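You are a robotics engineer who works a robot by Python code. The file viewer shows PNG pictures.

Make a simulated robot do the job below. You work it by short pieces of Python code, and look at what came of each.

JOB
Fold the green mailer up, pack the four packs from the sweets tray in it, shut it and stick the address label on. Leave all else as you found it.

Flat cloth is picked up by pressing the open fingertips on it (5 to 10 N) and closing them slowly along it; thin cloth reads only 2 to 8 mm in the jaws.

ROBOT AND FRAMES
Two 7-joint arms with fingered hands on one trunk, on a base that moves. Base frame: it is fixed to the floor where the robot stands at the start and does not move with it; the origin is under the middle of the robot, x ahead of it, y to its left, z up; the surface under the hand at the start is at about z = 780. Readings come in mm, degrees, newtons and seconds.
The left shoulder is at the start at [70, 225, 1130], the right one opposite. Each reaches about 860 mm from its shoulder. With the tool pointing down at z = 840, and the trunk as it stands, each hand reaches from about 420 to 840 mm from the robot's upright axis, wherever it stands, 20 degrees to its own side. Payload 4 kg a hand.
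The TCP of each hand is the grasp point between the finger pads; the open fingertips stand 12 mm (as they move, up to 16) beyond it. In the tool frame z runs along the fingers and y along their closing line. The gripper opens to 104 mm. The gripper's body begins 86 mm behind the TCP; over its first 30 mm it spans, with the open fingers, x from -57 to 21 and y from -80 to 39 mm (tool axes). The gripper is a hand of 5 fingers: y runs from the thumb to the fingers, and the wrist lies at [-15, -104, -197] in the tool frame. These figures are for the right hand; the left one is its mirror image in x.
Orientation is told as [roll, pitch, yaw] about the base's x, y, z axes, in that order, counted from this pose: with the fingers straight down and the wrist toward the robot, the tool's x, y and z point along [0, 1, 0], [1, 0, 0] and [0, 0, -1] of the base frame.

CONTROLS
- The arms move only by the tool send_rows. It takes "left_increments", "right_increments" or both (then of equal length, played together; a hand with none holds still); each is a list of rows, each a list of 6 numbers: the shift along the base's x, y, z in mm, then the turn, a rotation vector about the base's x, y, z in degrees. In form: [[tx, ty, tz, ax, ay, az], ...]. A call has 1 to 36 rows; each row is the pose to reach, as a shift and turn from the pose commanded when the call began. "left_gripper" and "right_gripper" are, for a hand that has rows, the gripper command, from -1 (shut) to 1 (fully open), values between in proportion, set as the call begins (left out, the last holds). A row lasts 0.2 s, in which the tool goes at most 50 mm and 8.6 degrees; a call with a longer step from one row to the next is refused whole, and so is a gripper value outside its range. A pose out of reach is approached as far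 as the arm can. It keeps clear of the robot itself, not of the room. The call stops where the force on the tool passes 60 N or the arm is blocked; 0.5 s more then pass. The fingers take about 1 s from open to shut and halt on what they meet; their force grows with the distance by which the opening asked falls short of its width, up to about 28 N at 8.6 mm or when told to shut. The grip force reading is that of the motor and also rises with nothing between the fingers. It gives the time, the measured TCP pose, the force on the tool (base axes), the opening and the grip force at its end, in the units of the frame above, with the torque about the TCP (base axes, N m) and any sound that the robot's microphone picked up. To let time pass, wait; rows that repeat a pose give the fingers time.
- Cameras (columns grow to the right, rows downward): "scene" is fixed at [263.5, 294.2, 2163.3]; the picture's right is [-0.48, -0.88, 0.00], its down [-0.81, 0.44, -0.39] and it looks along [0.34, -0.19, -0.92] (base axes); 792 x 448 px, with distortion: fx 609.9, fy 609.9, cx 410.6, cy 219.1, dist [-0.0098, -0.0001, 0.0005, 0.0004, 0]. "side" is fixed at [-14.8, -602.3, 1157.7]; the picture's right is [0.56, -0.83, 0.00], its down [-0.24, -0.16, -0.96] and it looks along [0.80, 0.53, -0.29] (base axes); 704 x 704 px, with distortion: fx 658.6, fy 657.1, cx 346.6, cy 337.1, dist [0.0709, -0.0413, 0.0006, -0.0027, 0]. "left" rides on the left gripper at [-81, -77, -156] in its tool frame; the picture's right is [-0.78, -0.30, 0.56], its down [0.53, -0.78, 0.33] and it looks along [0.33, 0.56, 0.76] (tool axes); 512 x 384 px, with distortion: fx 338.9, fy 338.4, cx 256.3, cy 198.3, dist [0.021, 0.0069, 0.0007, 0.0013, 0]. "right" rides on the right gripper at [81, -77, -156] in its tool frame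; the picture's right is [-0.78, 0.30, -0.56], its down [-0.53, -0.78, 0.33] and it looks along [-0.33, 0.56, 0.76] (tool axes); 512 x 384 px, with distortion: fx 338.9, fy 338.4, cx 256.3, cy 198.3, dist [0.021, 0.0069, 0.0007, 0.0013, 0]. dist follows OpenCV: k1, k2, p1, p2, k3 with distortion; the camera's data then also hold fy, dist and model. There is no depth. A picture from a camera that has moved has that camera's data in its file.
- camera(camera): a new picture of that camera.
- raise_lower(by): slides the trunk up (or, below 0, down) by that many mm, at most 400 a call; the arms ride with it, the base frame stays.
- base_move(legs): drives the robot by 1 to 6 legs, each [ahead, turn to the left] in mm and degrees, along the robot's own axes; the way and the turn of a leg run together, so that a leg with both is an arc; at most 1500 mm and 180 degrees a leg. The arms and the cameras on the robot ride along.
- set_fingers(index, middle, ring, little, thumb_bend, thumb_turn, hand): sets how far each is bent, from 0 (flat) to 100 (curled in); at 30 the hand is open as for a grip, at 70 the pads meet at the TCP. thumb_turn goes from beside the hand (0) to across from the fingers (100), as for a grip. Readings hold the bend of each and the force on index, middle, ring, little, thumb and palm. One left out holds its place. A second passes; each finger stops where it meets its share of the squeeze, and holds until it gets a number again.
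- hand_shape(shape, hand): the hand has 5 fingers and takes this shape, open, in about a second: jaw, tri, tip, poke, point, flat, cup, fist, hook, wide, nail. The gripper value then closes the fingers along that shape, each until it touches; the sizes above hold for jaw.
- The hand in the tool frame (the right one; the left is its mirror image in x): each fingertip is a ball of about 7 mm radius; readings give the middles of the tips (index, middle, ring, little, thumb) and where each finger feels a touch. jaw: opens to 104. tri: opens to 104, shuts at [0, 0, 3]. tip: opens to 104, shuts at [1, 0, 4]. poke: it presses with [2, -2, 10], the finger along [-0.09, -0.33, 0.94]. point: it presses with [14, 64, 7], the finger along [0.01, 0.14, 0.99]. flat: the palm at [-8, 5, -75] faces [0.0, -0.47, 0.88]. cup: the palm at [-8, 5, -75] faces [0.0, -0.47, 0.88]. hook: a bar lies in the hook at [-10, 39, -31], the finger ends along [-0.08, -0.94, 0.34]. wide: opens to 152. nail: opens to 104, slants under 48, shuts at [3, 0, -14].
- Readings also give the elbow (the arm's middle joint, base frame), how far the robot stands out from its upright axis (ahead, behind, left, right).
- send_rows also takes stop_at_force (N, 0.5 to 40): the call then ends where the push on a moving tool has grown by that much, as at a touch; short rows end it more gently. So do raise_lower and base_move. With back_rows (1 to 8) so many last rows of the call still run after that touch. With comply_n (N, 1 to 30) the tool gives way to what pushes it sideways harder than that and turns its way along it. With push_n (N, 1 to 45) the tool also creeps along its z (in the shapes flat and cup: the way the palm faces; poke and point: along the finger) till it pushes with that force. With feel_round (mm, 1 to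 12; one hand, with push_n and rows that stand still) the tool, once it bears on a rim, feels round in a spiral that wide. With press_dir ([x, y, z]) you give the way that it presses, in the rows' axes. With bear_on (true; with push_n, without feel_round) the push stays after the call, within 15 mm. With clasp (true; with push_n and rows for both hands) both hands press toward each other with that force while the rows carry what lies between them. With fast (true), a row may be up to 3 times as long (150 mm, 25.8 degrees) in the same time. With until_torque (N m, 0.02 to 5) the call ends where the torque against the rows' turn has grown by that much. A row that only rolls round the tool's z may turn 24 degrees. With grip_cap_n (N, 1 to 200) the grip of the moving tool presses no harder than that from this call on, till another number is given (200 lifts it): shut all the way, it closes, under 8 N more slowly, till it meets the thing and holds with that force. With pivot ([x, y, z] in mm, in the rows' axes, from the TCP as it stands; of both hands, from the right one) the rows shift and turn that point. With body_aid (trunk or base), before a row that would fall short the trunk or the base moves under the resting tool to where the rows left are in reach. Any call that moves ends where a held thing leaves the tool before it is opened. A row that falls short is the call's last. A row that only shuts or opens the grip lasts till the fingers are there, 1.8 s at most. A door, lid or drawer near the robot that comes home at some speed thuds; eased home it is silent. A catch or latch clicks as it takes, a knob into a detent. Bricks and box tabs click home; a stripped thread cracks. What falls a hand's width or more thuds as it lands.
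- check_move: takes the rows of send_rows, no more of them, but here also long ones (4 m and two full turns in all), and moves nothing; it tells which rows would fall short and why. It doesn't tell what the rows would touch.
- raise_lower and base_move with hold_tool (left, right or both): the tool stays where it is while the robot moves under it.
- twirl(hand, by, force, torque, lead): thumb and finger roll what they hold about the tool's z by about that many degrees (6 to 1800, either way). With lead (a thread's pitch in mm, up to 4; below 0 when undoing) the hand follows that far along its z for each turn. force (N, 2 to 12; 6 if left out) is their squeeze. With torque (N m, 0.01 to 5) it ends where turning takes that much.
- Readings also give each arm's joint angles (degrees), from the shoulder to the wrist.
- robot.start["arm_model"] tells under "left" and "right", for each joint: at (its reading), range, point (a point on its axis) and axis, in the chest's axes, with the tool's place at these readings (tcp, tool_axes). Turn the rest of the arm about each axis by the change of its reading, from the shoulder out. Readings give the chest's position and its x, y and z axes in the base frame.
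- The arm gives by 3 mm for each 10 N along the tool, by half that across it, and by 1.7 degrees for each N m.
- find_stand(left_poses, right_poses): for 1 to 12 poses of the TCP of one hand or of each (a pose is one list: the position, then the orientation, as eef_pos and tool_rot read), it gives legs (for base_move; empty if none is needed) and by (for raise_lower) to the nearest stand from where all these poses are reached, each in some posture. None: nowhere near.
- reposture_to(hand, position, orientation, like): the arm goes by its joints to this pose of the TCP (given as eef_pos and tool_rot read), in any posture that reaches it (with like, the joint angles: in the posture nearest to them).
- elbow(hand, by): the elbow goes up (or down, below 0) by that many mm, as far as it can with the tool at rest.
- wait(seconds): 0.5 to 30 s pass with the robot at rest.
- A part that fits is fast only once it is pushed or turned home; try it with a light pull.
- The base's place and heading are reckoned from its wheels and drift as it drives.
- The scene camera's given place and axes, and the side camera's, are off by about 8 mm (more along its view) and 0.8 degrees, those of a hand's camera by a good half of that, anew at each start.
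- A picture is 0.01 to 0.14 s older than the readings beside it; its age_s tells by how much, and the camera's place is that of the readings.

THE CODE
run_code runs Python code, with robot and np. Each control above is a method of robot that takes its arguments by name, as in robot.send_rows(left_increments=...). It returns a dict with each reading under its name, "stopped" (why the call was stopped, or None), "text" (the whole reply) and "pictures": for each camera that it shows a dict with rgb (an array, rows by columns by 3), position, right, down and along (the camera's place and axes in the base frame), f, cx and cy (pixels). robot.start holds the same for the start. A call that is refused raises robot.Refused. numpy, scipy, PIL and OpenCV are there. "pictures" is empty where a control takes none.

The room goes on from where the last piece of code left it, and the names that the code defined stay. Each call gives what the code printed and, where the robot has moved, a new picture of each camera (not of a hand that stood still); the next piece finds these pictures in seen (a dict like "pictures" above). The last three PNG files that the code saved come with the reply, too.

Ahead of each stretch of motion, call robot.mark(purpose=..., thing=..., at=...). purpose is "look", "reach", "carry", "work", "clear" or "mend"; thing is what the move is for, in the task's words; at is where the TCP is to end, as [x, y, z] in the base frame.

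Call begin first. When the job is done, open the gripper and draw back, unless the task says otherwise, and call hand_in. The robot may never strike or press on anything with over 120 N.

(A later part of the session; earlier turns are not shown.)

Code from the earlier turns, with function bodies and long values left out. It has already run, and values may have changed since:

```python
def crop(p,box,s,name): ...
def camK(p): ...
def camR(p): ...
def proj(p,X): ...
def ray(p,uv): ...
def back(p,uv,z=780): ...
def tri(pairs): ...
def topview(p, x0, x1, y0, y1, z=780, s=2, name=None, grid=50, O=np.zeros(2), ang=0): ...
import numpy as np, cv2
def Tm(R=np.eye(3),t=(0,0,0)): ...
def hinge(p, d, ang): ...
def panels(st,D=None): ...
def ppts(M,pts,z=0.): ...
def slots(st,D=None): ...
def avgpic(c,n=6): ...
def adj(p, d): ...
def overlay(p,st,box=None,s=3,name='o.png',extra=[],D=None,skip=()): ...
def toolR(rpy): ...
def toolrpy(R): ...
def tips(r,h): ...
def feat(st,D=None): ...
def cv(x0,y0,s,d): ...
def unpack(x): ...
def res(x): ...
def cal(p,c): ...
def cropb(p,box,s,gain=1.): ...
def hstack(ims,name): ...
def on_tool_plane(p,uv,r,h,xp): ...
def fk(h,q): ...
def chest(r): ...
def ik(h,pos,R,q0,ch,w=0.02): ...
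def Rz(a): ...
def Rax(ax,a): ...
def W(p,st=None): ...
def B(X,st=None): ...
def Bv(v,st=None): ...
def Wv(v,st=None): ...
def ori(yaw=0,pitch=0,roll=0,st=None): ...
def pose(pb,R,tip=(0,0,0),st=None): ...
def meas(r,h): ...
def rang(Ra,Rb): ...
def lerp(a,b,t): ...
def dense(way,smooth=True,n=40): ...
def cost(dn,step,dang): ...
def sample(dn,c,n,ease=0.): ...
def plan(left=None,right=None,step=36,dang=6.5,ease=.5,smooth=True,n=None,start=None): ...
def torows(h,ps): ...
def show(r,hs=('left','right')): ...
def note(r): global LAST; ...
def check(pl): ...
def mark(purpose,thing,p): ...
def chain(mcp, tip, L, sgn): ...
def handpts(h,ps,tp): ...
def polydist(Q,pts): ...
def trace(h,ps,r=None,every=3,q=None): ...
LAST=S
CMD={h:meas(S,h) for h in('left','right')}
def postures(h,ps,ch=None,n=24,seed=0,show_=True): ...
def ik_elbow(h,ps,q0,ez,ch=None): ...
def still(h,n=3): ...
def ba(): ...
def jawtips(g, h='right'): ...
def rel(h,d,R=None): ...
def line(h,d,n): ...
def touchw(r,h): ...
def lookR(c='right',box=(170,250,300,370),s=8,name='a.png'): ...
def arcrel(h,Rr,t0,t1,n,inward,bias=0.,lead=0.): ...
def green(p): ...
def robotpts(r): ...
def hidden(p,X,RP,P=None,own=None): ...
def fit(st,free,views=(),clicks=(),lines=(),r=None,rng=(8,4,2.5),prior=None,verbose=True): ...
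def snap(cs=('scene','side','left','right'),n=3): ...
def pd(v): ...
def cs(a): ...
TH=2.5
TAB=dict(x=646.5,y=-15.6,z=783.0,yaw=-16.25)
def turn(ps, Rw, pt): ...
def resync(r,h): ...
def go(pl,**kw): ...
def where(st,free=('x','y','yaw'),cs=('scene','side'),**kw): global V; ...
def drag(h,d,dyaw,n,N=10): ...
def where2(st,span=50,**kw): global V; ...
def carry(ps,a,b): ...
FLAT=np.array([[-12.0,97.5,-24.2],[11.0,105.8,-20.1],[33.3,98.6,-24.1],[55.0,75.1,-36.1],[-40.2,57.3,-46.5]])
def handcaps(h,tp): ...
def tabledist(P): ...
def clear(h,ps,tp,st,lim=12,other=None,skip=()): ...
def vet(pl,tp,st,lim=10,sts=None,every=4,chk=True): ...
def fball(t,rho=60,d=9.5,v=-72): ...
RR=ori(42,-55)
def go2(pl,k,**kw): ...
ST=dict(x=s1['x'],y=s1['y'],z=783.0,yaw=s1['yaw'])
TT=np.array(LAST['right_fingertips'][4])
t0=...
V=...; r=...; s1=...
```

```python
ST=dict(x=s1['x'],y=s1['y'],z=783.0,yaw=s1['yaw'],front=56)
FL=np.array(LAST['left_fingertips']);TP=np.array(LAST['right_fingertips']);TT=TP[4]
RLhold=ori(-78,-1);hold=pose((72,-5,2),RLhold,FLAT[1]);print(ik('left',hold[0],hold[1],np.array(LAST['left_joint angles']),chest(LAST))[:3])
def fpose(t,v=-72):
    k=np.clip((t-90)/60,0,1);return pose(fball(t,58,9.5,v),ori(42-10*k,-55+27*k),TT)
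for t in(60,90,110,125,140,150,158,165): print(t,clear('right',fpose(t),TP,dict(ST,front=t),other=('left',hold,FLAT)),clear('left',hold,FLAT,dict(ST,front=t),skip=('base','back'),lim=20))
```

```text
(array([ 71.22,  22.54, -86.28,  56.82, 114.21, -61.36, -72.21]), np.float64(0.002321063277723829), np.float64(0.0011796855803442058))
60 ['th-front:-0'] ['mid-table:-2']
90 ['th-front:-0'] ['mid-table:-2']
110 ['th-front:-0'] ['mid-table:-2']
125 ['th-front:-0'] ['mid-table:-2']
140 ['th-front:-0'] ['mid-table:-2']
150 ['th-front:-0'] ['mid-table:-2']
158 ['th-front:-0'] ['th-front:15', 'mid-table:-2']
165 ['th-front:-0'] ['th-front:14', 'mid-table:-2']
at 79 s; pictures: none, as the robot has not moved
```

```python
def hop(h,tgt,up=14,step=16,N=20,rows=5,other=None,**kw):
    p,R=meas(LAST,h);a=(p+[0,0,up]+(tgt[0]-p)*.15,lerp((p,R),tgt,.15)[1]);b=(tgt[0]+[0,0,up+3]-(tgt[0]-p)*.15,lerp((p,R),tgt,.85)[1]);c=(tgt[0]+[0,0,2],tgt[1])
    r=go(plan(**{h:[a,b,c]},**(other or {}),step=step),quiet=True,**kw)
    if r['stopped']: show(r);return r
    p,R=CMD[h];pl={h:[(p-[0,0,3],R)]+[(p-[0,0,6],R)]*rows}
    return go(pl,push_n=N,press_dir=[0,0,-1],bear_on=True)
mark('reach','green mailer',hold[0])
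r=hop('left',pose((72,-5,7),RLhold,FLAT[1]),N=22);print(touchw(r,'left'))
mark('work','green mailer',fpose(158)[0])
r=go(plan(right=[fpose(t) for t in np.linspace(70,160,7)],step=14,ease=.5));print(touchw(r,'right'),Bv(r['left_contact_force']))
V=snap();s1=fit(dict(ST,front=153),['x','y','yaw','front'],[V[c] for c in V],rng=(12,8,4,2.5))
overlay(V['right'],s1,None,2,'b.png');overlay(V['left'],s1,None,2,'a.png');
```

```text
t 82.4 stopped: None ['left_touch: [[-12.9, 95.8, -21.1], [12.0, 110.1, -20.5], [31.7, 99.2, -20.5], -, -]']
  left tcp [ 39.3  97.5 -28.3] rpy [  0.4  -4.3 -78.2] err [-0.4  1.1  5.5] 3.5 F [-2.   5.9 18.1] ff [3.5, 11.1, 3.1, 0.0, 0.0, 0.0] gap 0.0
    ix [45.1  1.   4.8] mid [72.6 -5.3  3.1] th [10.6 36.7 22.1] q [ 68.  22. -82.  55. 115. -62. -76.] elb [ 221.  334. 1015.]
[array([45.7,  2.9, -0.2]), array([73. , -6. ,  0.5]), array([90. ,  8.6, -0.2]), None, None]
t 84.9 stopped: None ['left_touch: [[-11.1, 94.7, -17.7], [11.6, 107.4, -17.1], [32.6, 96.0, -17.9], -, -]', 'right_touch: [-, -, -, -, [-4.4, -34.2, 10.9]]']
  right tcp [-15.  -55.2  58.5] rpy [  0.4 -27.8  32.1] err [-7.6  1.7 11.2] 0.5 F [-9.4 -0.3 17.2] ff [0.0, 0.0, 0.1, 0.0, 19.1, 0.1] gap 51.4
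    ix [  8.1 -34.6  70.2] mid [ 16.6 -48.5  70.3] th [-38.8 -69.4  40.8] q [ 66.  42. -98. 125.  -5. -68.  90.] elb [ 165. -432. 1024.]
[None, None, None, None, array([-34. , -72.3,  32.9])] [ 2.12  2.06 21.3 ]
fit n 298 med 0.43 {'x': (408.7, 0.1), 'y': (-12.3, 0.3), 'yaw': (-16.2, 0.1), 'front': (139.3, 0.6)}
at 85 s; pictures: scene, right, left, side, b.png, a.png
```

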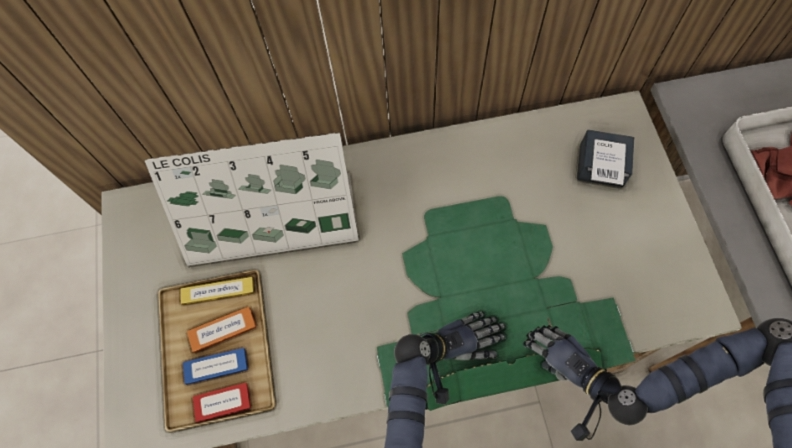

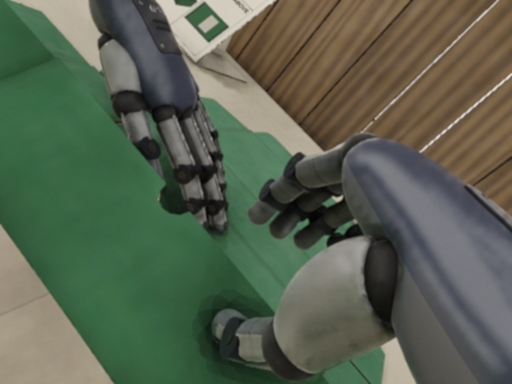

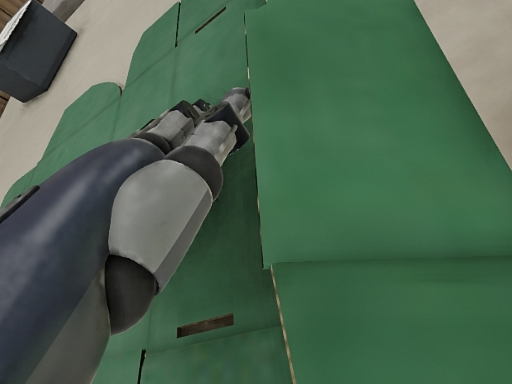

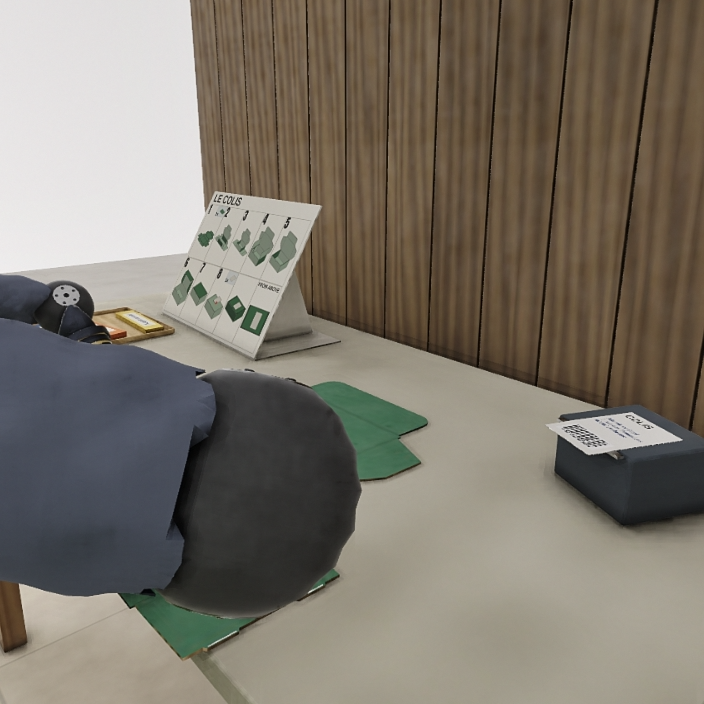

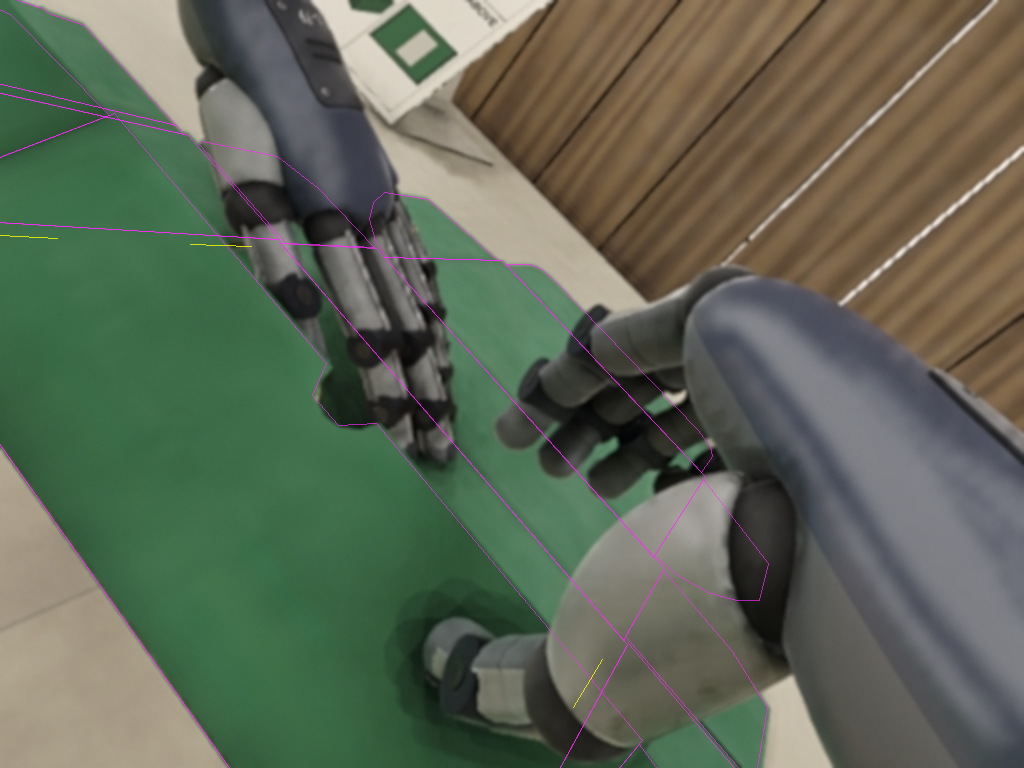

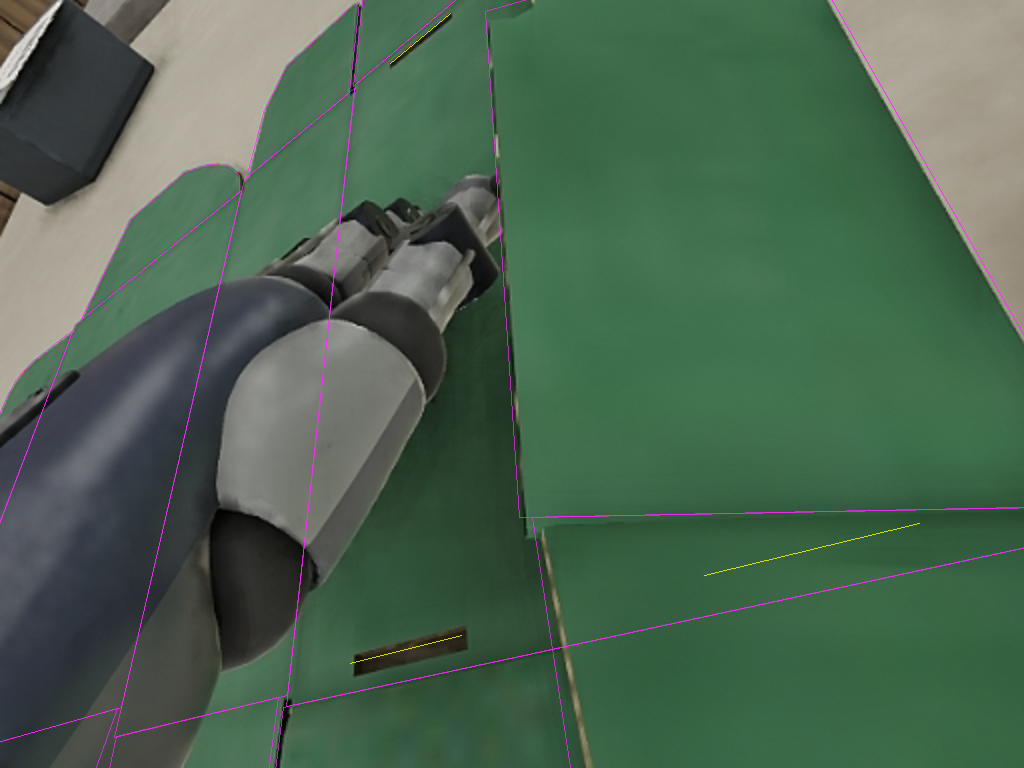

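```python
ST=dict(x=s1['x'],y=s1['y'],z=783.0,yaw=s1['yaw'],front=75)
def fpose(t,v=-72):
    k=np.clip((t-40)/110,0,1);return pose(fball(t,58,9.5,v),ori(42-10*k,-45+17*k),TT)
mark('clear','green mailer',fpose(58)[0])
r=go(plan(right=[fpose(t) for t in np.linspace(130,58,5)],step=16,ease=.5));print(touchw(r,'right'),Bv(r['left_contact_force']))
V=snap();s1=fit(dict(ST,front=74),['x','y','yaw','front'],[V[c] for c in V],rng=(20,12,6,2.5))
overlay(V['right'],s1,None,2,'b.png');
```

```text
t 87.1 stopped: None ['left_touch: [[-12.3, 94.8, -17.5], [9.8, 107.8, -17.1], -, -, -]']
  right tcp [-103.4  -56.3   70.8] rpy [  0.1 -42.1  40.1] err [0.6 1.  1.9] 0.3 F [ 0.5  0.7 -0.7] ff [0.0, 0.0, 0.0, 0.0, 0.1, 0.1] gap 51.3
    ix [-86.3 -35.1  89.7] mid [-75.9 -47.7  89.8] th [-121.8  -71.7   45.7] q [  56.   45. -104.  135.  -36.  -72.   94.] elb [ 133. -442.  984.]
None [ 0.09  2.21 22.9 ]
fit n 302 med 0.45 {'x': (409.1, 0.2), 'y': (-12.7, 0.3), 'yaw': (-16.0, 0.1), 'front': (71.9, 0.2)}
at 87 s; pictures: scene, right, left, side, b.png
```

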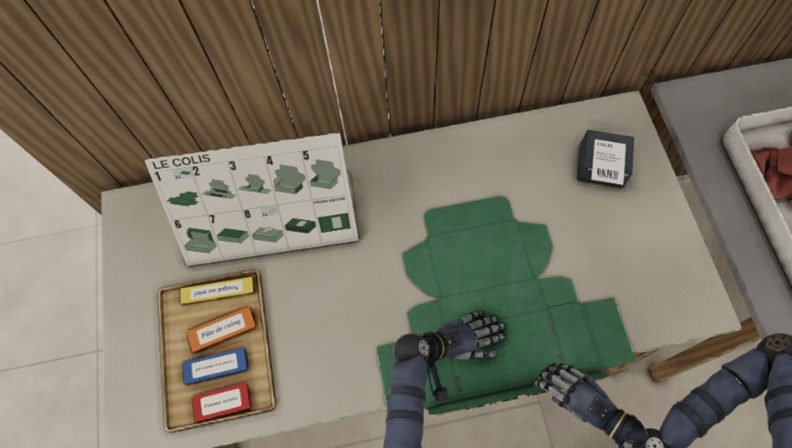

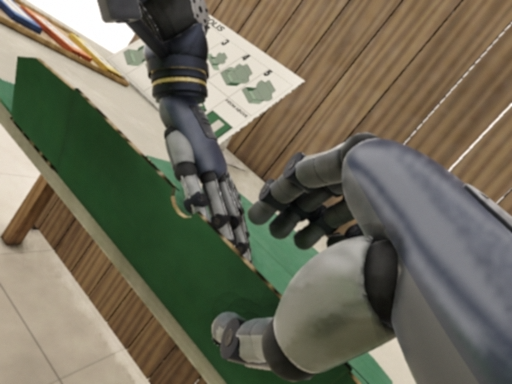

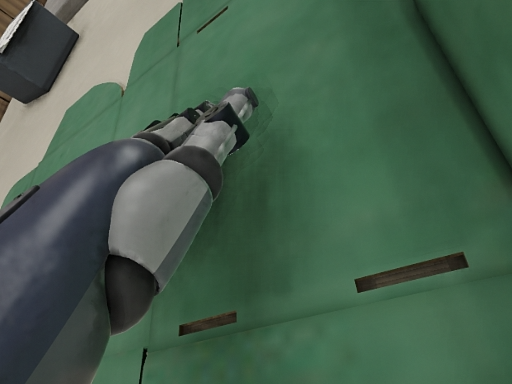

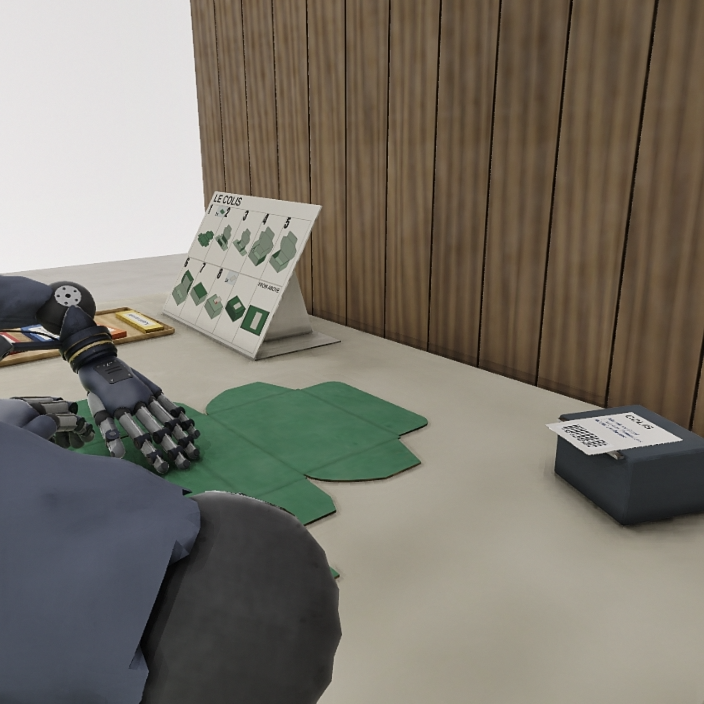

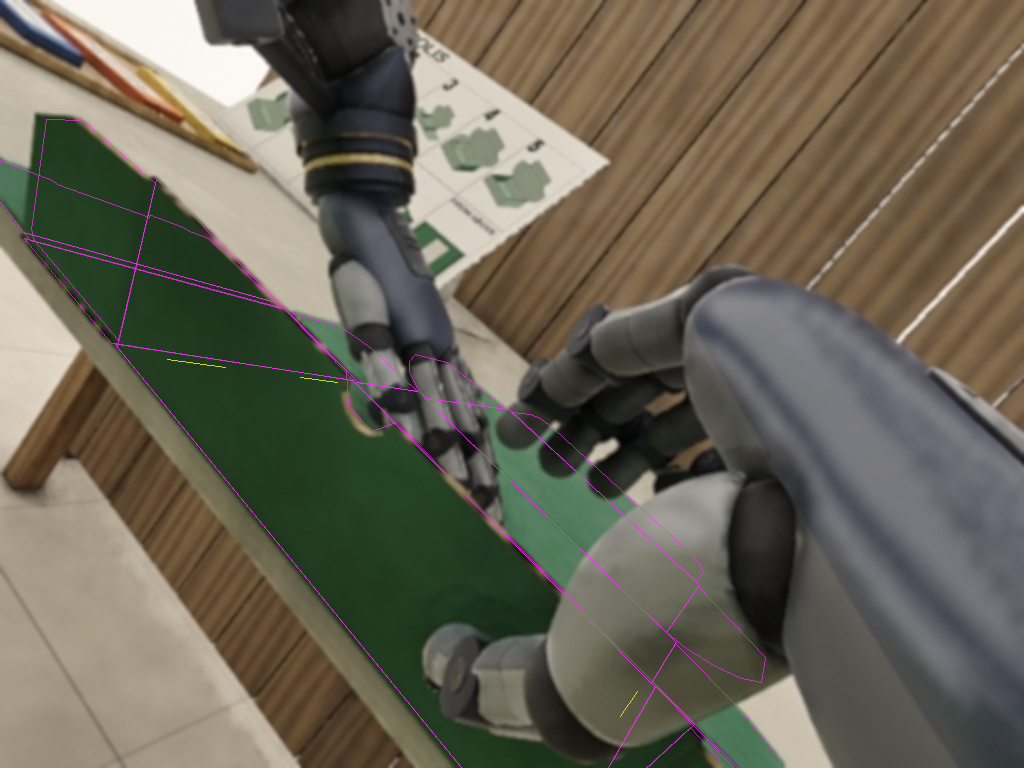

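```python
ST=dict(x=s1['x'],y=s1['y'],z=783.0,yaw=s1['yaw'],front=72)
def mind(h,ps,tp,st,skip=()):
    P,Rr,N=handpts(h,ps,tp);best=(1e9,'')
    for k,(M,pts,fl) in panels(st).items():
        if k in skip: continue
        d=polydist((P-M[:3,3])@M[:3,:3],pts)-Rr;i=d.argmin()
        if d[i]<best[0]: best=(round(float(d[i]),1),N[i]+'-'+k)
    return best
flat0=('base','sL','sR','tL','tR','iL','iR');out=[]
for yw in(-20,-35,-50,-65,-80):
  for pt in(-8,0,8,16):
    for u in(-35,-20,-5):
      for v in(20,50,75,95):
        ps=pose((u,v,4),ori(yw,pt-3),FLAT[1]);T=B(ps[0]+FLAT@ps[1].T)
        if T[:3,0].min()<-52 or T[:3,1].max()>120: continue
        m=min(mind('left',ps,FLAT,dict(ST,back=b),flat0) for b in(120,137));out.append((m,yw,pt,u,v))
out.sort(key=lambda o:-o[0][0])
for o in out[:14]: print(o)
```

```text
((6.5, 'thP-eFL'), -65, 0, -5, 95)
((3.5, 'th-eFL'), -80, 0, -20, 95)
((3.1, 'litP-eBL'), -80, -8, -5, 95)
((2.5, 'palm-eBL'), -80, -8, -5, 75)
((1.7, 'palm-wL'), -65, 0, -5, 75)
((0.8, 'th-front'), -80, -8, -20, 50)
((0.8, 'th-front'), -80, -8, -20, 75)
((0.8, 'th-eFL'), -80, -8, -20, 95)
((-0.4, 'thP-eFL'), -65, -8, -5, 75)
((-0.4, 'thP-eFL'), -65, -8, -5, 95)
((-0.9, 'th-front'), -65, 8, -20, 95)
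((-1.8, 'thP-eFL'), -50, 8, -5, 95)
((-1.8, 'palm-eFL'), -65, -8, -5, 50)
((-2.2, 'ring0-wL'), -35, 16, -5, 95)
at 87 s; pictures: none, as the robot has not moved
```

```python
fr=('front','eFL','eFR');bk=('back','lid','tuck','wL','wR','eBL','eBR');out=[]
for yw in(-55,-65,-72):
  for pt in(-6,0,6):
    for u in(-22,-12,-2):
      for v in(75,88,100):
        ps=pose((u,v,4),ori(yw,pt-3),FLAT[1]);T=B(ps[0]+FLAT@ps[1].T)
        m=min(mind('left',ps,FLAT,dict(ST,back=b),flat0+fr) for b in(120,137));m2=mind('left',ps,FLAT,ST,flat0+bk);out.append((min(m[0],m2[0]+8),m,m2,yw,pt,u,v,T[:3,:2].round().tolist()))
out.sort(key=lambda o:-o[0])
for o in out[:10]: print(o)
```

```text
(12.1, (13.1, 'litP-eBL'), (4.1, 'th-eFL'), -72, -6, -12, 88, [[-37.0, 89.0], [-12.0, 88.0], [7.0, 102.0]])
(12.1, (13.3, 'litP-eBL'), (4.1, 'th-eFL'), -72, -6, -12, 100, [[-37.0, 101.0], [-12.0, 100.0], [7.0, 114.0]])
(11.9, (11.9, 'litP-eBL'), (4.2, 'thP-eFL'), -65, -6, -2, 100, [[-27.0, 98.0], [-2.0, 100.0], [15.0, 116.0]])
(11.7, (11.7, 'litP-eBL'), (4.2, 'thP-eFL'), -65, -6, -2, 88, [[-27.0, 86.0], [-2.0, 88.0], [15.0, 104.0]])
(10.3, (10.3, 'palm-wL'), (4.2, 'thP-eFL'), -65, -6, -2, 75, [[-27.0, 73.0], [-2.0, 75.0], [15.0, 91.0]])
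(9.8, (9.8, 'palm-wL'), (4.1, 'th-front'), -72, -6, -12, 75, [[-37.0, 76.0], [-12.0, 75.0], [7.0, 89.0]])
(9.6, (9.6, 'litP-eBL'), (6.4, 'th-eFL'), -72, 0, -12, 100, [[-37.0, 101.0], [-12.0, 100.0], [7.0, 114.0]])
(7.8, (8.5, 'palm-wL'), (-0.2, 'thP-eFL'), -65, 0, -12, 88, [[-36.0, 86.0], [-12.0, 88.0], [5.0, 104.0]])
(7.8, (14.5, 'palm-wL'), (-0.2, 'thP-eFL'), -65, 0, -12, 100, [[-36.0, 98.0], [-12.0, 100.0], [5.0, 116.0]])
(7.7, (7.7, 'litP-eBL'), (9.3, 'thP-eFL'), -65, 0, -2, 100, [[-26.0, 98.0], [-2.0, 100.0], [15.0, 116.0]])
at 87 s; pictures: none, as the robot has not moved
```

```python
IXR=np.array([12.0,97.5,-24.2])
RLs=ori(-32,-15);pL=pose((-90,45,84),RLs,FLAT[1])
p,R=meas(LAST,'left')
wL=[(p+[0,0,30],R),pose((20,20,85),ori(-62,-8),FLAT[1]),pose((-60,40,98),ori(-42,-13),FLAT[1]),pL]
RRw=ori(62,2);pR=pose((200,-215,62),RRw,IXR)
wR=[pose((-140,-100,85),ori(40,-40),TT),pose((-60,-220,105),ori(45,-25),TT),pR]
pl=plan(left=wL,right=wR,step=34,dang=7.5);print(len(pl['left']))
vet(pl,dict(left=FLAT,right=TP),ST,every=3);
```

```text
15
0 l:mid-base:-6 ring-back:-2 mid-table:-3
14 l:ix-front:7
left 0 [ 70.  22. -84.  55. 113. -62. -74.] 0.0 0.0 elb [ 223.  329. 1021.] wr [486. 178. 954.]
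left 3 [ 71.  29. -82.  67. 114. -58. -65.] 0.0 0.0 elb [ 210.  370. 1035.] wr [465. 198. 990.]
left 6 [ 72.  44. -84.  91. 107. -47. -44.] 0.0 0.0 elb [ 166.  442. 1054.] wr [ 389.  230. 1014.]
left 9 [ 70.  58. -88. 114.  85. -34. -15.] 0.0 0.0 elb [ 107.  495. 1064.] wr [ 290.  250. 1010.]
left 12 [ 58.  66. -82. 130.  50. -33.  21.] 0.0 0.0 elb [  59.  518. 1049.] wr [205. 249. 999.]
left 14 [ 48.  67. -78. 135.  33. -36.  36.] 0.0 0.0 elb [  41.  521. 1033.] wr [171. 243. 984.]
right 0 [  56.   46. -104.  139.  -34.  -73.   93.] 0.0 0.0 elb [ 129. -447.  989.] wr [  98. -141.  944.]
right 3 [  74.   62. -111.  144.  -21.  -56.   96.] 13.6 2.6 elb [  89. -508. 1076.] wr [ 121. -211.  993.]
right 6 [  97.   80. -118.  137.   17.  -31.   69.] 0.0 0.0 elb [   5. -546. 1128.] wr [ 174. -300. 1043.]
right 9 [ 109.   73. -126.  111.   89.  -24.   -3.] 0.0 0.0 elb [  35. -536. 1152.] wr [ 283. -378. 1055.]
right 12 [  96.   62. -115.   84.  119.  -36.  -38.] 0.0 0.0 elb [ 100. -506. 1138.] wr [ 382. -420. 1037.]
right 14 [  91.   54. -111.   69.  125.  -44.  -48.] 0.0 0.0 elb [ 135. -482. 1124.] wr [ 426. -434. 1025.]
right hand would fall short: row 3, 4, 5, 6, 7 (row 3: joint 4 at its end (1 is at the shoulder); short by 22.0 mm and 3.0 degrees; another posture of the arm reaches the last pose; with body_aid the robot looks for a place from which the rows are in reach)
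at 87 s; pictures: scene, side
```

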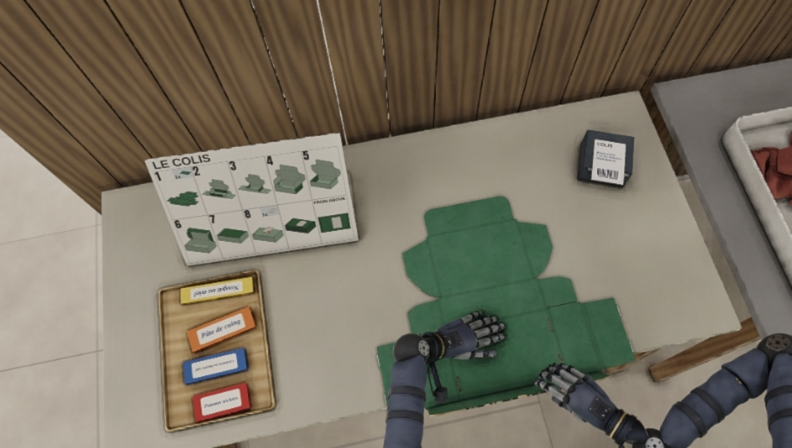

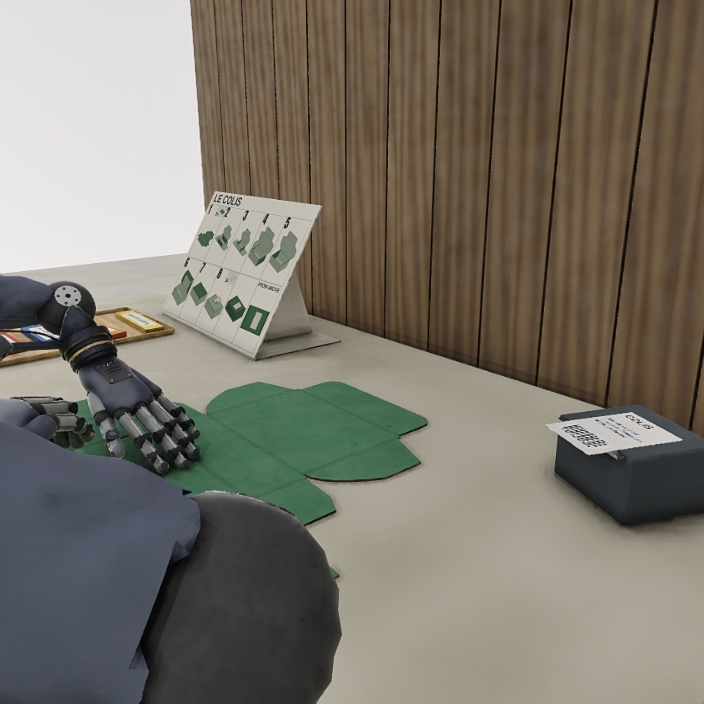

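```python
wR=[pose((-128,-70,84),ori(36,-45),TT),pose((-70,-90,98),ori(34,-38),TT),pose((20,-170,85),ori(45,-20),TT),pR]
pl=plan(left=wL,right=wR,step=34,dang=7.5);print(len(pl['left']))
vet(pl,dict(left=FLAT,right=TP),ST,every=3);
```

```text
15
0 l:mid-base:-6 ring-back:-2 mid-table:-3
14 l:ix-front:7
left 0 [ 70.  22. -84.  55. 113. -62. -74.] 0.0 0.0 elb [ 223.  329. 1021.] wr [486. 178. 954.]
left 3 [ 71.  29. -82.  67. 114. -58. -65.] 0.0 0.0 elb [ 210.  370. 1035.] wr [465. 198. 990.]
left 6 [ 72.  44. -84.  91. 107. -47. -44.] 0.0 0.0 elb [ 166.  442. 1054.] wr [ 389.  230. 1014.]
left 9 [ 70.  58. -88. 114.  85. -34. -15.] 0.0 0.0 elb [ 107.  495. 1064.] wr [ 290.  250. 1010.]
left 12 [ 58.  66. -82. 130.  50. -33.  21.] 0.0 0.0 elb [  59.  518. 1049.] wr [205. 249. 999.]
left 14 [ 48.  67. -78. 135.  33. -36.  36.] 0.0 0.0 elb [  41.  521. 1033.] wr [171. 243. 984.]
right 0 [  56.   44. -104.  137.  -35.  -75.   93.] 0.0 0.0 elb [ 133. -439.  983.] wr [ 100. -133.  941.]
right 3 [ 63.  47. -97. 138. -18. -75.  90.] 0.0 0.0 elb [ 140. -453. 1019.] wr [ 140. -143.  990.]
right 6 [ 80.  61. -99. 125.  17. -41.  73.] 0.0 0.0 elb [ 102. -503. 1095.] wr [ 244. -235. 1027.]
right 9 [  98.   61. -117.  103.   78.  -22.   13.] 0.0 0.0 elb [ 103. -504. 1145.] wr [ 335. -329. 1036.]
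right 12 [  88.   58. -105.   81.  113.  -38.  -33.] 0.0 0.0 elb [ 117. -495. 1118.] wr [ 400. -403. 1031.]
right 14 [  86.   55. -102.   69.  119.  -46.  -45.] 0.0 0.0 elb [ 131. -485. 1108.] wr [ 426. -434. 1025.]
every row is in reach
at 87 s; pictures: scene, side
```

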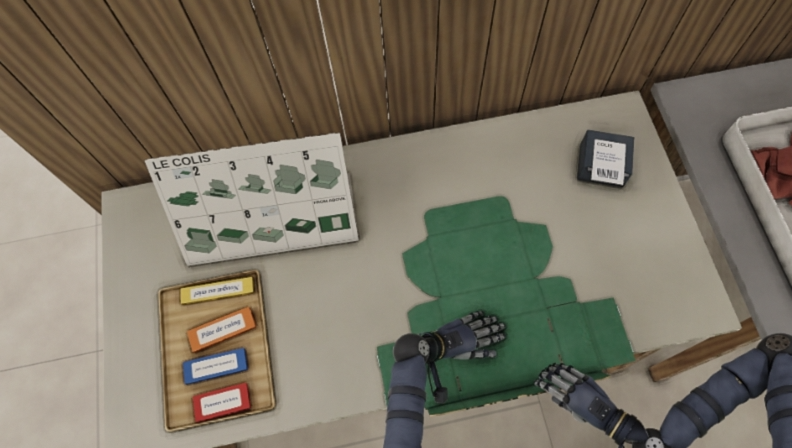

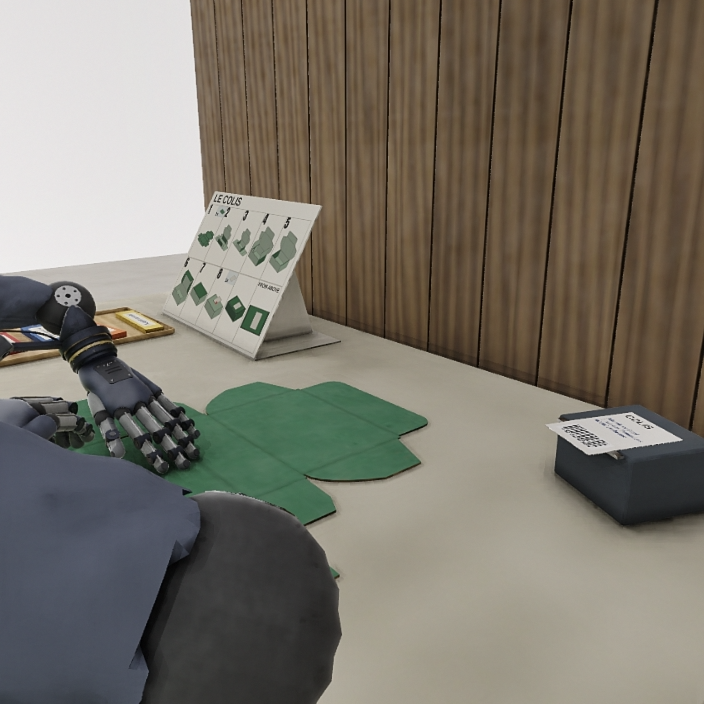

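```python
mark('reach','green mailer',pR[0])
r=go(pl)
r=note(robot.set_fingers(hand='right',index=0,middle=100,ring=100,little=100,thumb_bend=55,thumb_turn=10));print(r['right_fingertips'],r['right_bend'])
s1=where(ST,cs=('scene','side','right'),free=('x','y','yaw','front'))
```

```text
t 91.4 stopped: None []
  left tcp [-180.9   88.8   29.1] rpy [ -0.6 -14.7 -32.3] err [-2.8  1.7 -8.1] 0.8 F [0.3 0.8 0.5] ff [0.0, 0.0, 0.1, 0.1, 0.1, 0.0] gap 96.0
    ix [-113.1   33.9   78.6] mid [-92.9  45.   74.1] th [-165.3   31.9   89. ] q [ 50.  67. -82. 134.  31. -33.  37.] elb [  44.  523. 1040.]
  right tcp [ 166.5 -308.1   41.6] rpy [ 0.1  2.  62. ] err [ 2.1 -0.7  0.4] 0.1 F [ 0.   0.  -0.1] ff [0.1, 0.0, 0.0, 0.0, 0.0, 0.0] gap 51.3
    ix [ 177.1 -277.1   36.6] mid [ 191.5 -284.8   36.8] th [ 150.2 -338.6   40.3] q [  88.   55. -107.   70.  121.  -45.  -46.] elb [ 134. -486. 1115.]
  resynced left
[[11.2, 82.6, -11.0], [-10.0, -10.0, -17.4], [-25.5, -9.4, -18.4], [-36.3, -8.6, -22.6], [41.5, -28.7, -2.6]] [12.0, 80.0, 79.0, 78.0, 56.0, 74.0]
fit n 290 med 0.56 {'x': (410.0, 0.2), 'y': (-9.2, 0.2), 'yaw': (-16.1, 0.0), 'front': (70.3, 0.3)}
at 93 s; pictures: scene, right, left, side
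```

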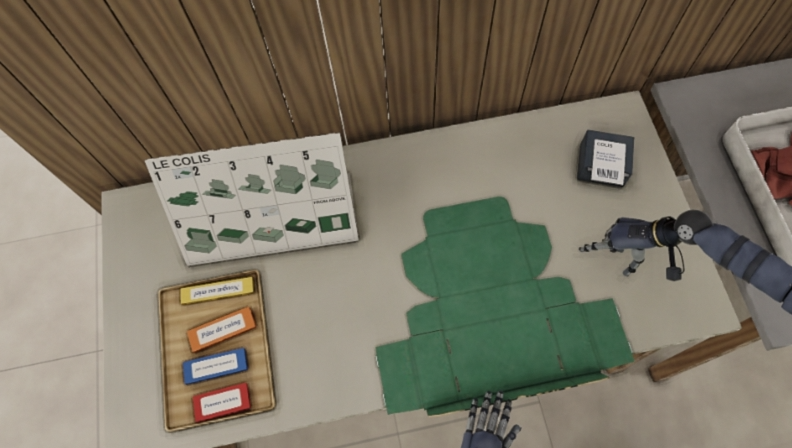

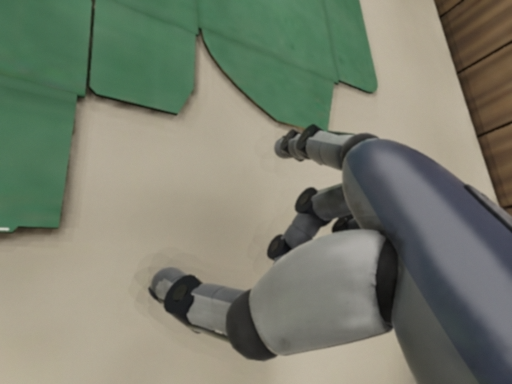

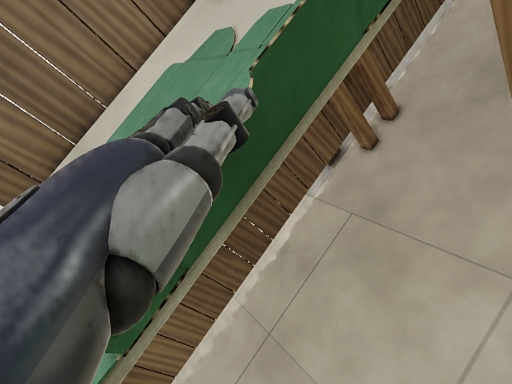

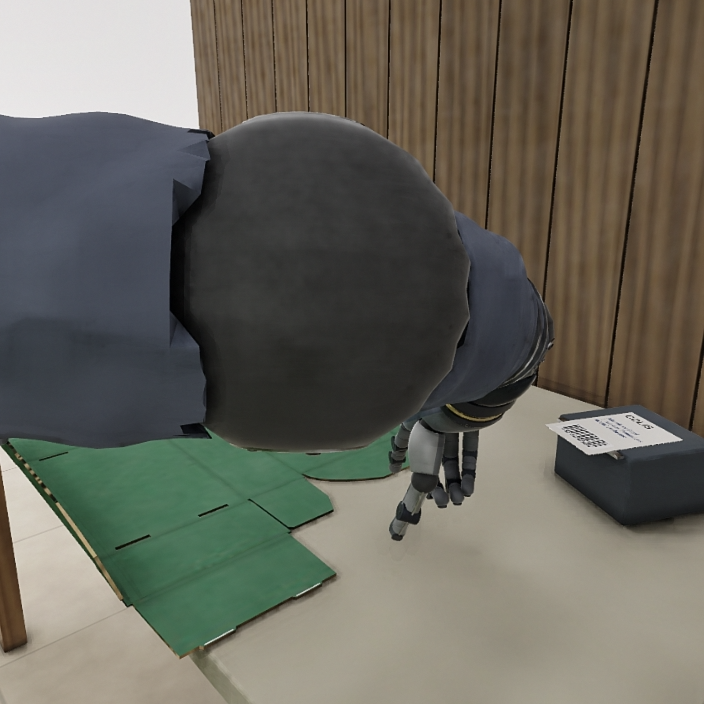

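```python
ST.update(x=s1['x'],y=s1['y'],yaw=s1['yaw'],front=71)
mark('work','green mailer',rel('left',(-20,0,-20))[0])
r=go(plan(left=[rel('left',(-2,0,-5)),rel('left',(-10,0,-13)),rel('left',(-20,0,-20))],step=5));print(touchw(r,'left'),r['right_fingertips'],r['right_bend'])
def tipped(st,tau):
    # blank tipped about the table edge (box u = ue)
    ue=-288.5-B([st['x'],st['y'],783],TAB)[0]+3;c,s=cs(tau);P=W((ue,0,-TH),st)+Wv((-ue*c-TH*s,0,-ue*s+TH*c),st)
    return dict(st,x=P[0],y=P[1],z=P[2],pitch=-tau)
V=snap()
for tau in(0,3,6,9):
    s2=fit(tipped(dict(ST,front=65),tau),['x','y','z','yaw','pitch','front','back'],[V[c] for c in V],rng=(8,4,2.5),prior=dict(back=3))
overlay(V['right'],s2,None,2,'b.png');
```

```text
t 94.6 stopped: None ['left_touch: [[-8.9, 102.1, -22.7], [9.3, 92.7, -27.2], -, -, -]']
  left tcp [-201.4   82.5    9.1] rpy [ -0.5 -15.5 -32.6] err [-0.5 -2.5  0. ] 0.9 F [-1.8  0.2  3.7] ff [2.9, 2.0, 0.0, 0.1, 0.1, 0.0] gap 96.0
    ix [-136.    24.9   58.2] mid [-114.7   39.2   56.7] th [-186.9   26.    69.6] q [ 43.  69. -81. 135.  22. -30.  40.] elb [  30.  527. 1033.]
[array([-128.3,   25.4,   58.3]), array([-127.1,   46.3,   60. ]), None, None, None] [[11.9, 98.0, -26.2], [-8.8, -10.6, -53.5], [-24.1, -16.5, -56.9], [-33.0, -18.2, -54.3], [89.3, -14.3, -41.6]] [0.0, 98.0, 97.0, 93.0, 40.0, 26.0]
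fit n 343 med 0.37 {'x': (412.9, 0.2), 'y': (-9.9, 0.2), 'z': (784.1, 0.2), 'yaw': (-14.7, 0.0), 'pitch': (-1.1, 0.1), 'front': (53.0, 0.3), 'back': (-1.2, 0.2)}
fit n 344 med 0.36 {'x': (412.9, 0.2), 'y': (-9.9, 0.2), 'z': (784.1, 0.2), 'yaw': (-14.7, 0.0), 'pitch': (-1.1, 0.1), 'front': (53.0, 0.3), 'back': (-1.2, 0.2)}
fit n 343 med 0.37 {'x': (412.9, 0.2), 'y': (-9.9, 0.2), 'z': (784.1, 0.2), 'yaw': (-14.7, 0.0), 'pitch': (-1.1, 0.1), 'front': (53.0, 0.3), 'back': (-1.2, 0.2)}
fit n 344 med 0.37 {'x': (412.9, 0.2), 'y': (-9.9, 0.2), 'z': (784.1, 0.2), 'yaw': (-14.7, 0.0), 'pitch': (-1.1, 0.1), 'front': (53.0, 0.3), 'back': (-1.2, 0.2)}
at 95 s; pictures: scene, right, left, side, b.png
```

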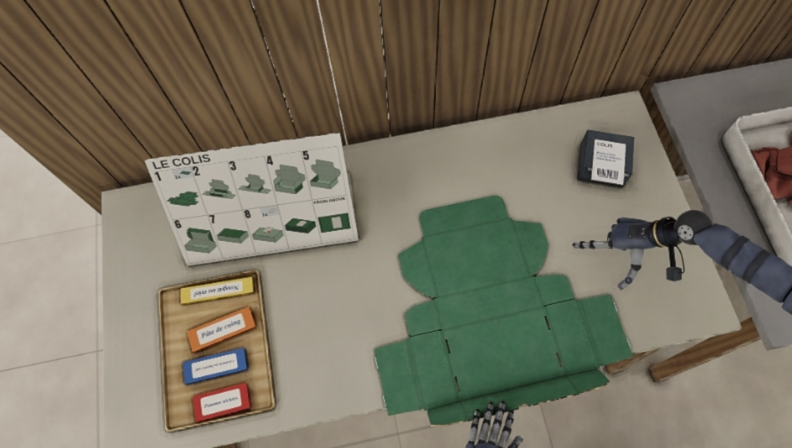

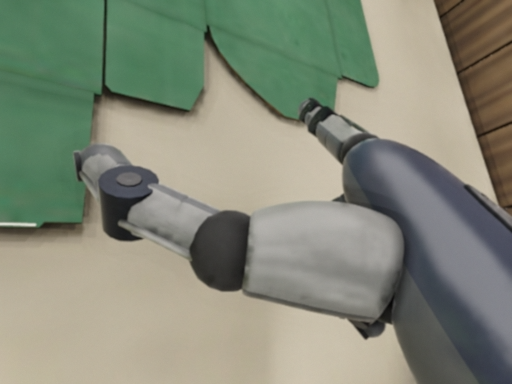

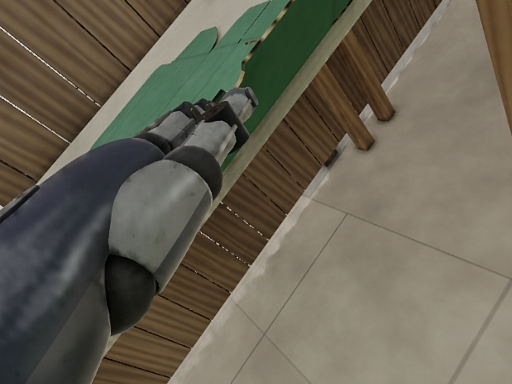

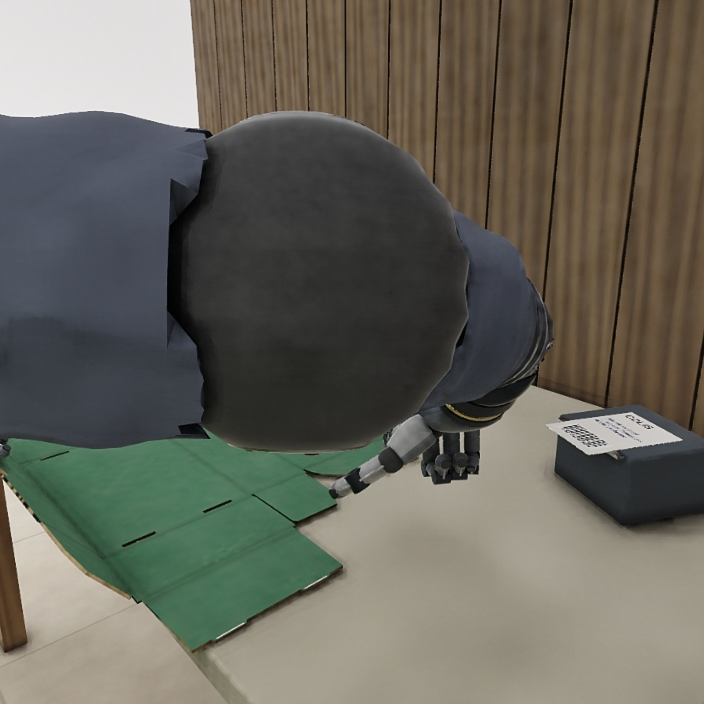

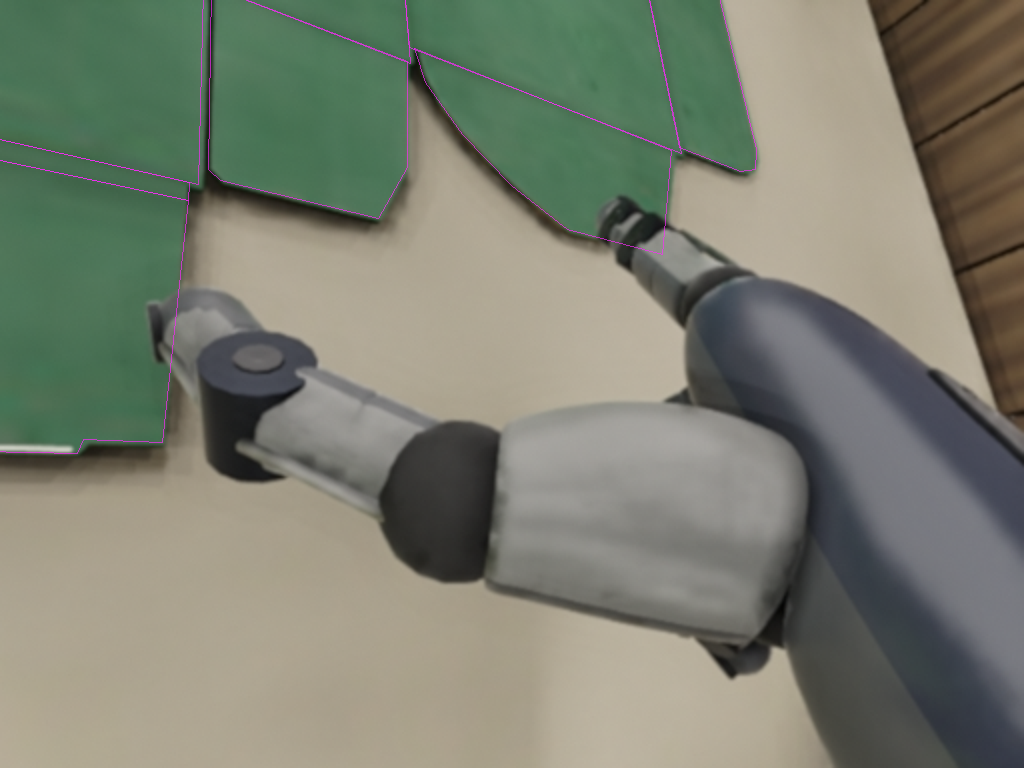

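```python
r=go(plan(left=[rel('left',(-12,0,-5)),rel('left',(-23,0,-13))],step=5));print(touchw(r,'left'),r['right_fingertips'],r['right_bend'])
V=snap()
for tau in(2,6,10):
    s2=fit(tipped(dict(ST,x=411,y=-9.8,yaw=-14.7,front=45,back=-2),tau),['x','y','z','yaw','pitch','front','back'],[V[c] for c in V],rng=(8,4,2.5),prior=dict(back=3))
overlay(V['right'],s2,None,2,'b.png');print(B(feat(s2)['wR4']),B(feat(s2)['wR5']),B(feat(s2)['eBR3']))
```

```text
t 96.3 stopped: None ['left_touch: [-, [8.1, 100.0, -19.4], -, -, -]']
  left tcp [-223.1   84.    -5.1] rpy [ -0.7 -14.7 -32.2] err [ 0.7 -1.  -1.2] 0.1 F [-0.5 -0.   0.6] ff [0.0, 1.2, 0.1, 0.0, 0.0, 0.1] gap 0.0
    ix [-155.1   27.3   45. ] mid [-134.    41.3   41.6] th [-207.5   27.2   54.9] q [ 38.  71. -80. 136.  16. -30.  44.] elb [  12.  531. 1031.]
[None, array([-141. ,   42. ,   38.9]), None, None, None] [[11.9, 98.0, -26.2], [-9.7, -7.7, -58.2], [-24.9, -8.6, -62.6], [-36.4, -9.9, -67.0], [95.0, -5.7, -56.0]] [0.0, 100.0, 100.0, 100.0, 37.0, 12.0]
fit n 331 med 0.46 {'x': (408.2, 0.2), 'y': (-6.2, 0.2), 'z': (784.5, 0.3), 'yaw': (-12.6, 0.0), 'pitch': (-0.6, 0.2), 'front': (36.6, 0.4), 'back': (-0.5, 0.2)}
fit n 331 med 0.46 {'x': (408.2, 0.2), 'y': (-6.2, 0.2), 'z': (784.5, 0.3), 'yaw': (-12.6, 0.0), 'pitch': (-0.6, 0.2), 'front': (36.6, 0.4), 'back': (-0.5, 0.2)}
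fit n 221 med 0.81 {'x': (406.3, 0.3), 'y': (-3.9, 0.3), 'z': (791.6, 0.3), 'yaw': (-12.3, 0.1), 'pitch': (-7.9, 0.3), 'front': (45.9, 0.5), 'back': (-1.7, 0.4)}
[ 234.43 -162.38   36.1 ] [ 291.84 -158.57   42.44] [ 147.77 -185.01   26.42]
at 96 s; pictures: scene, left, side, b.png
```

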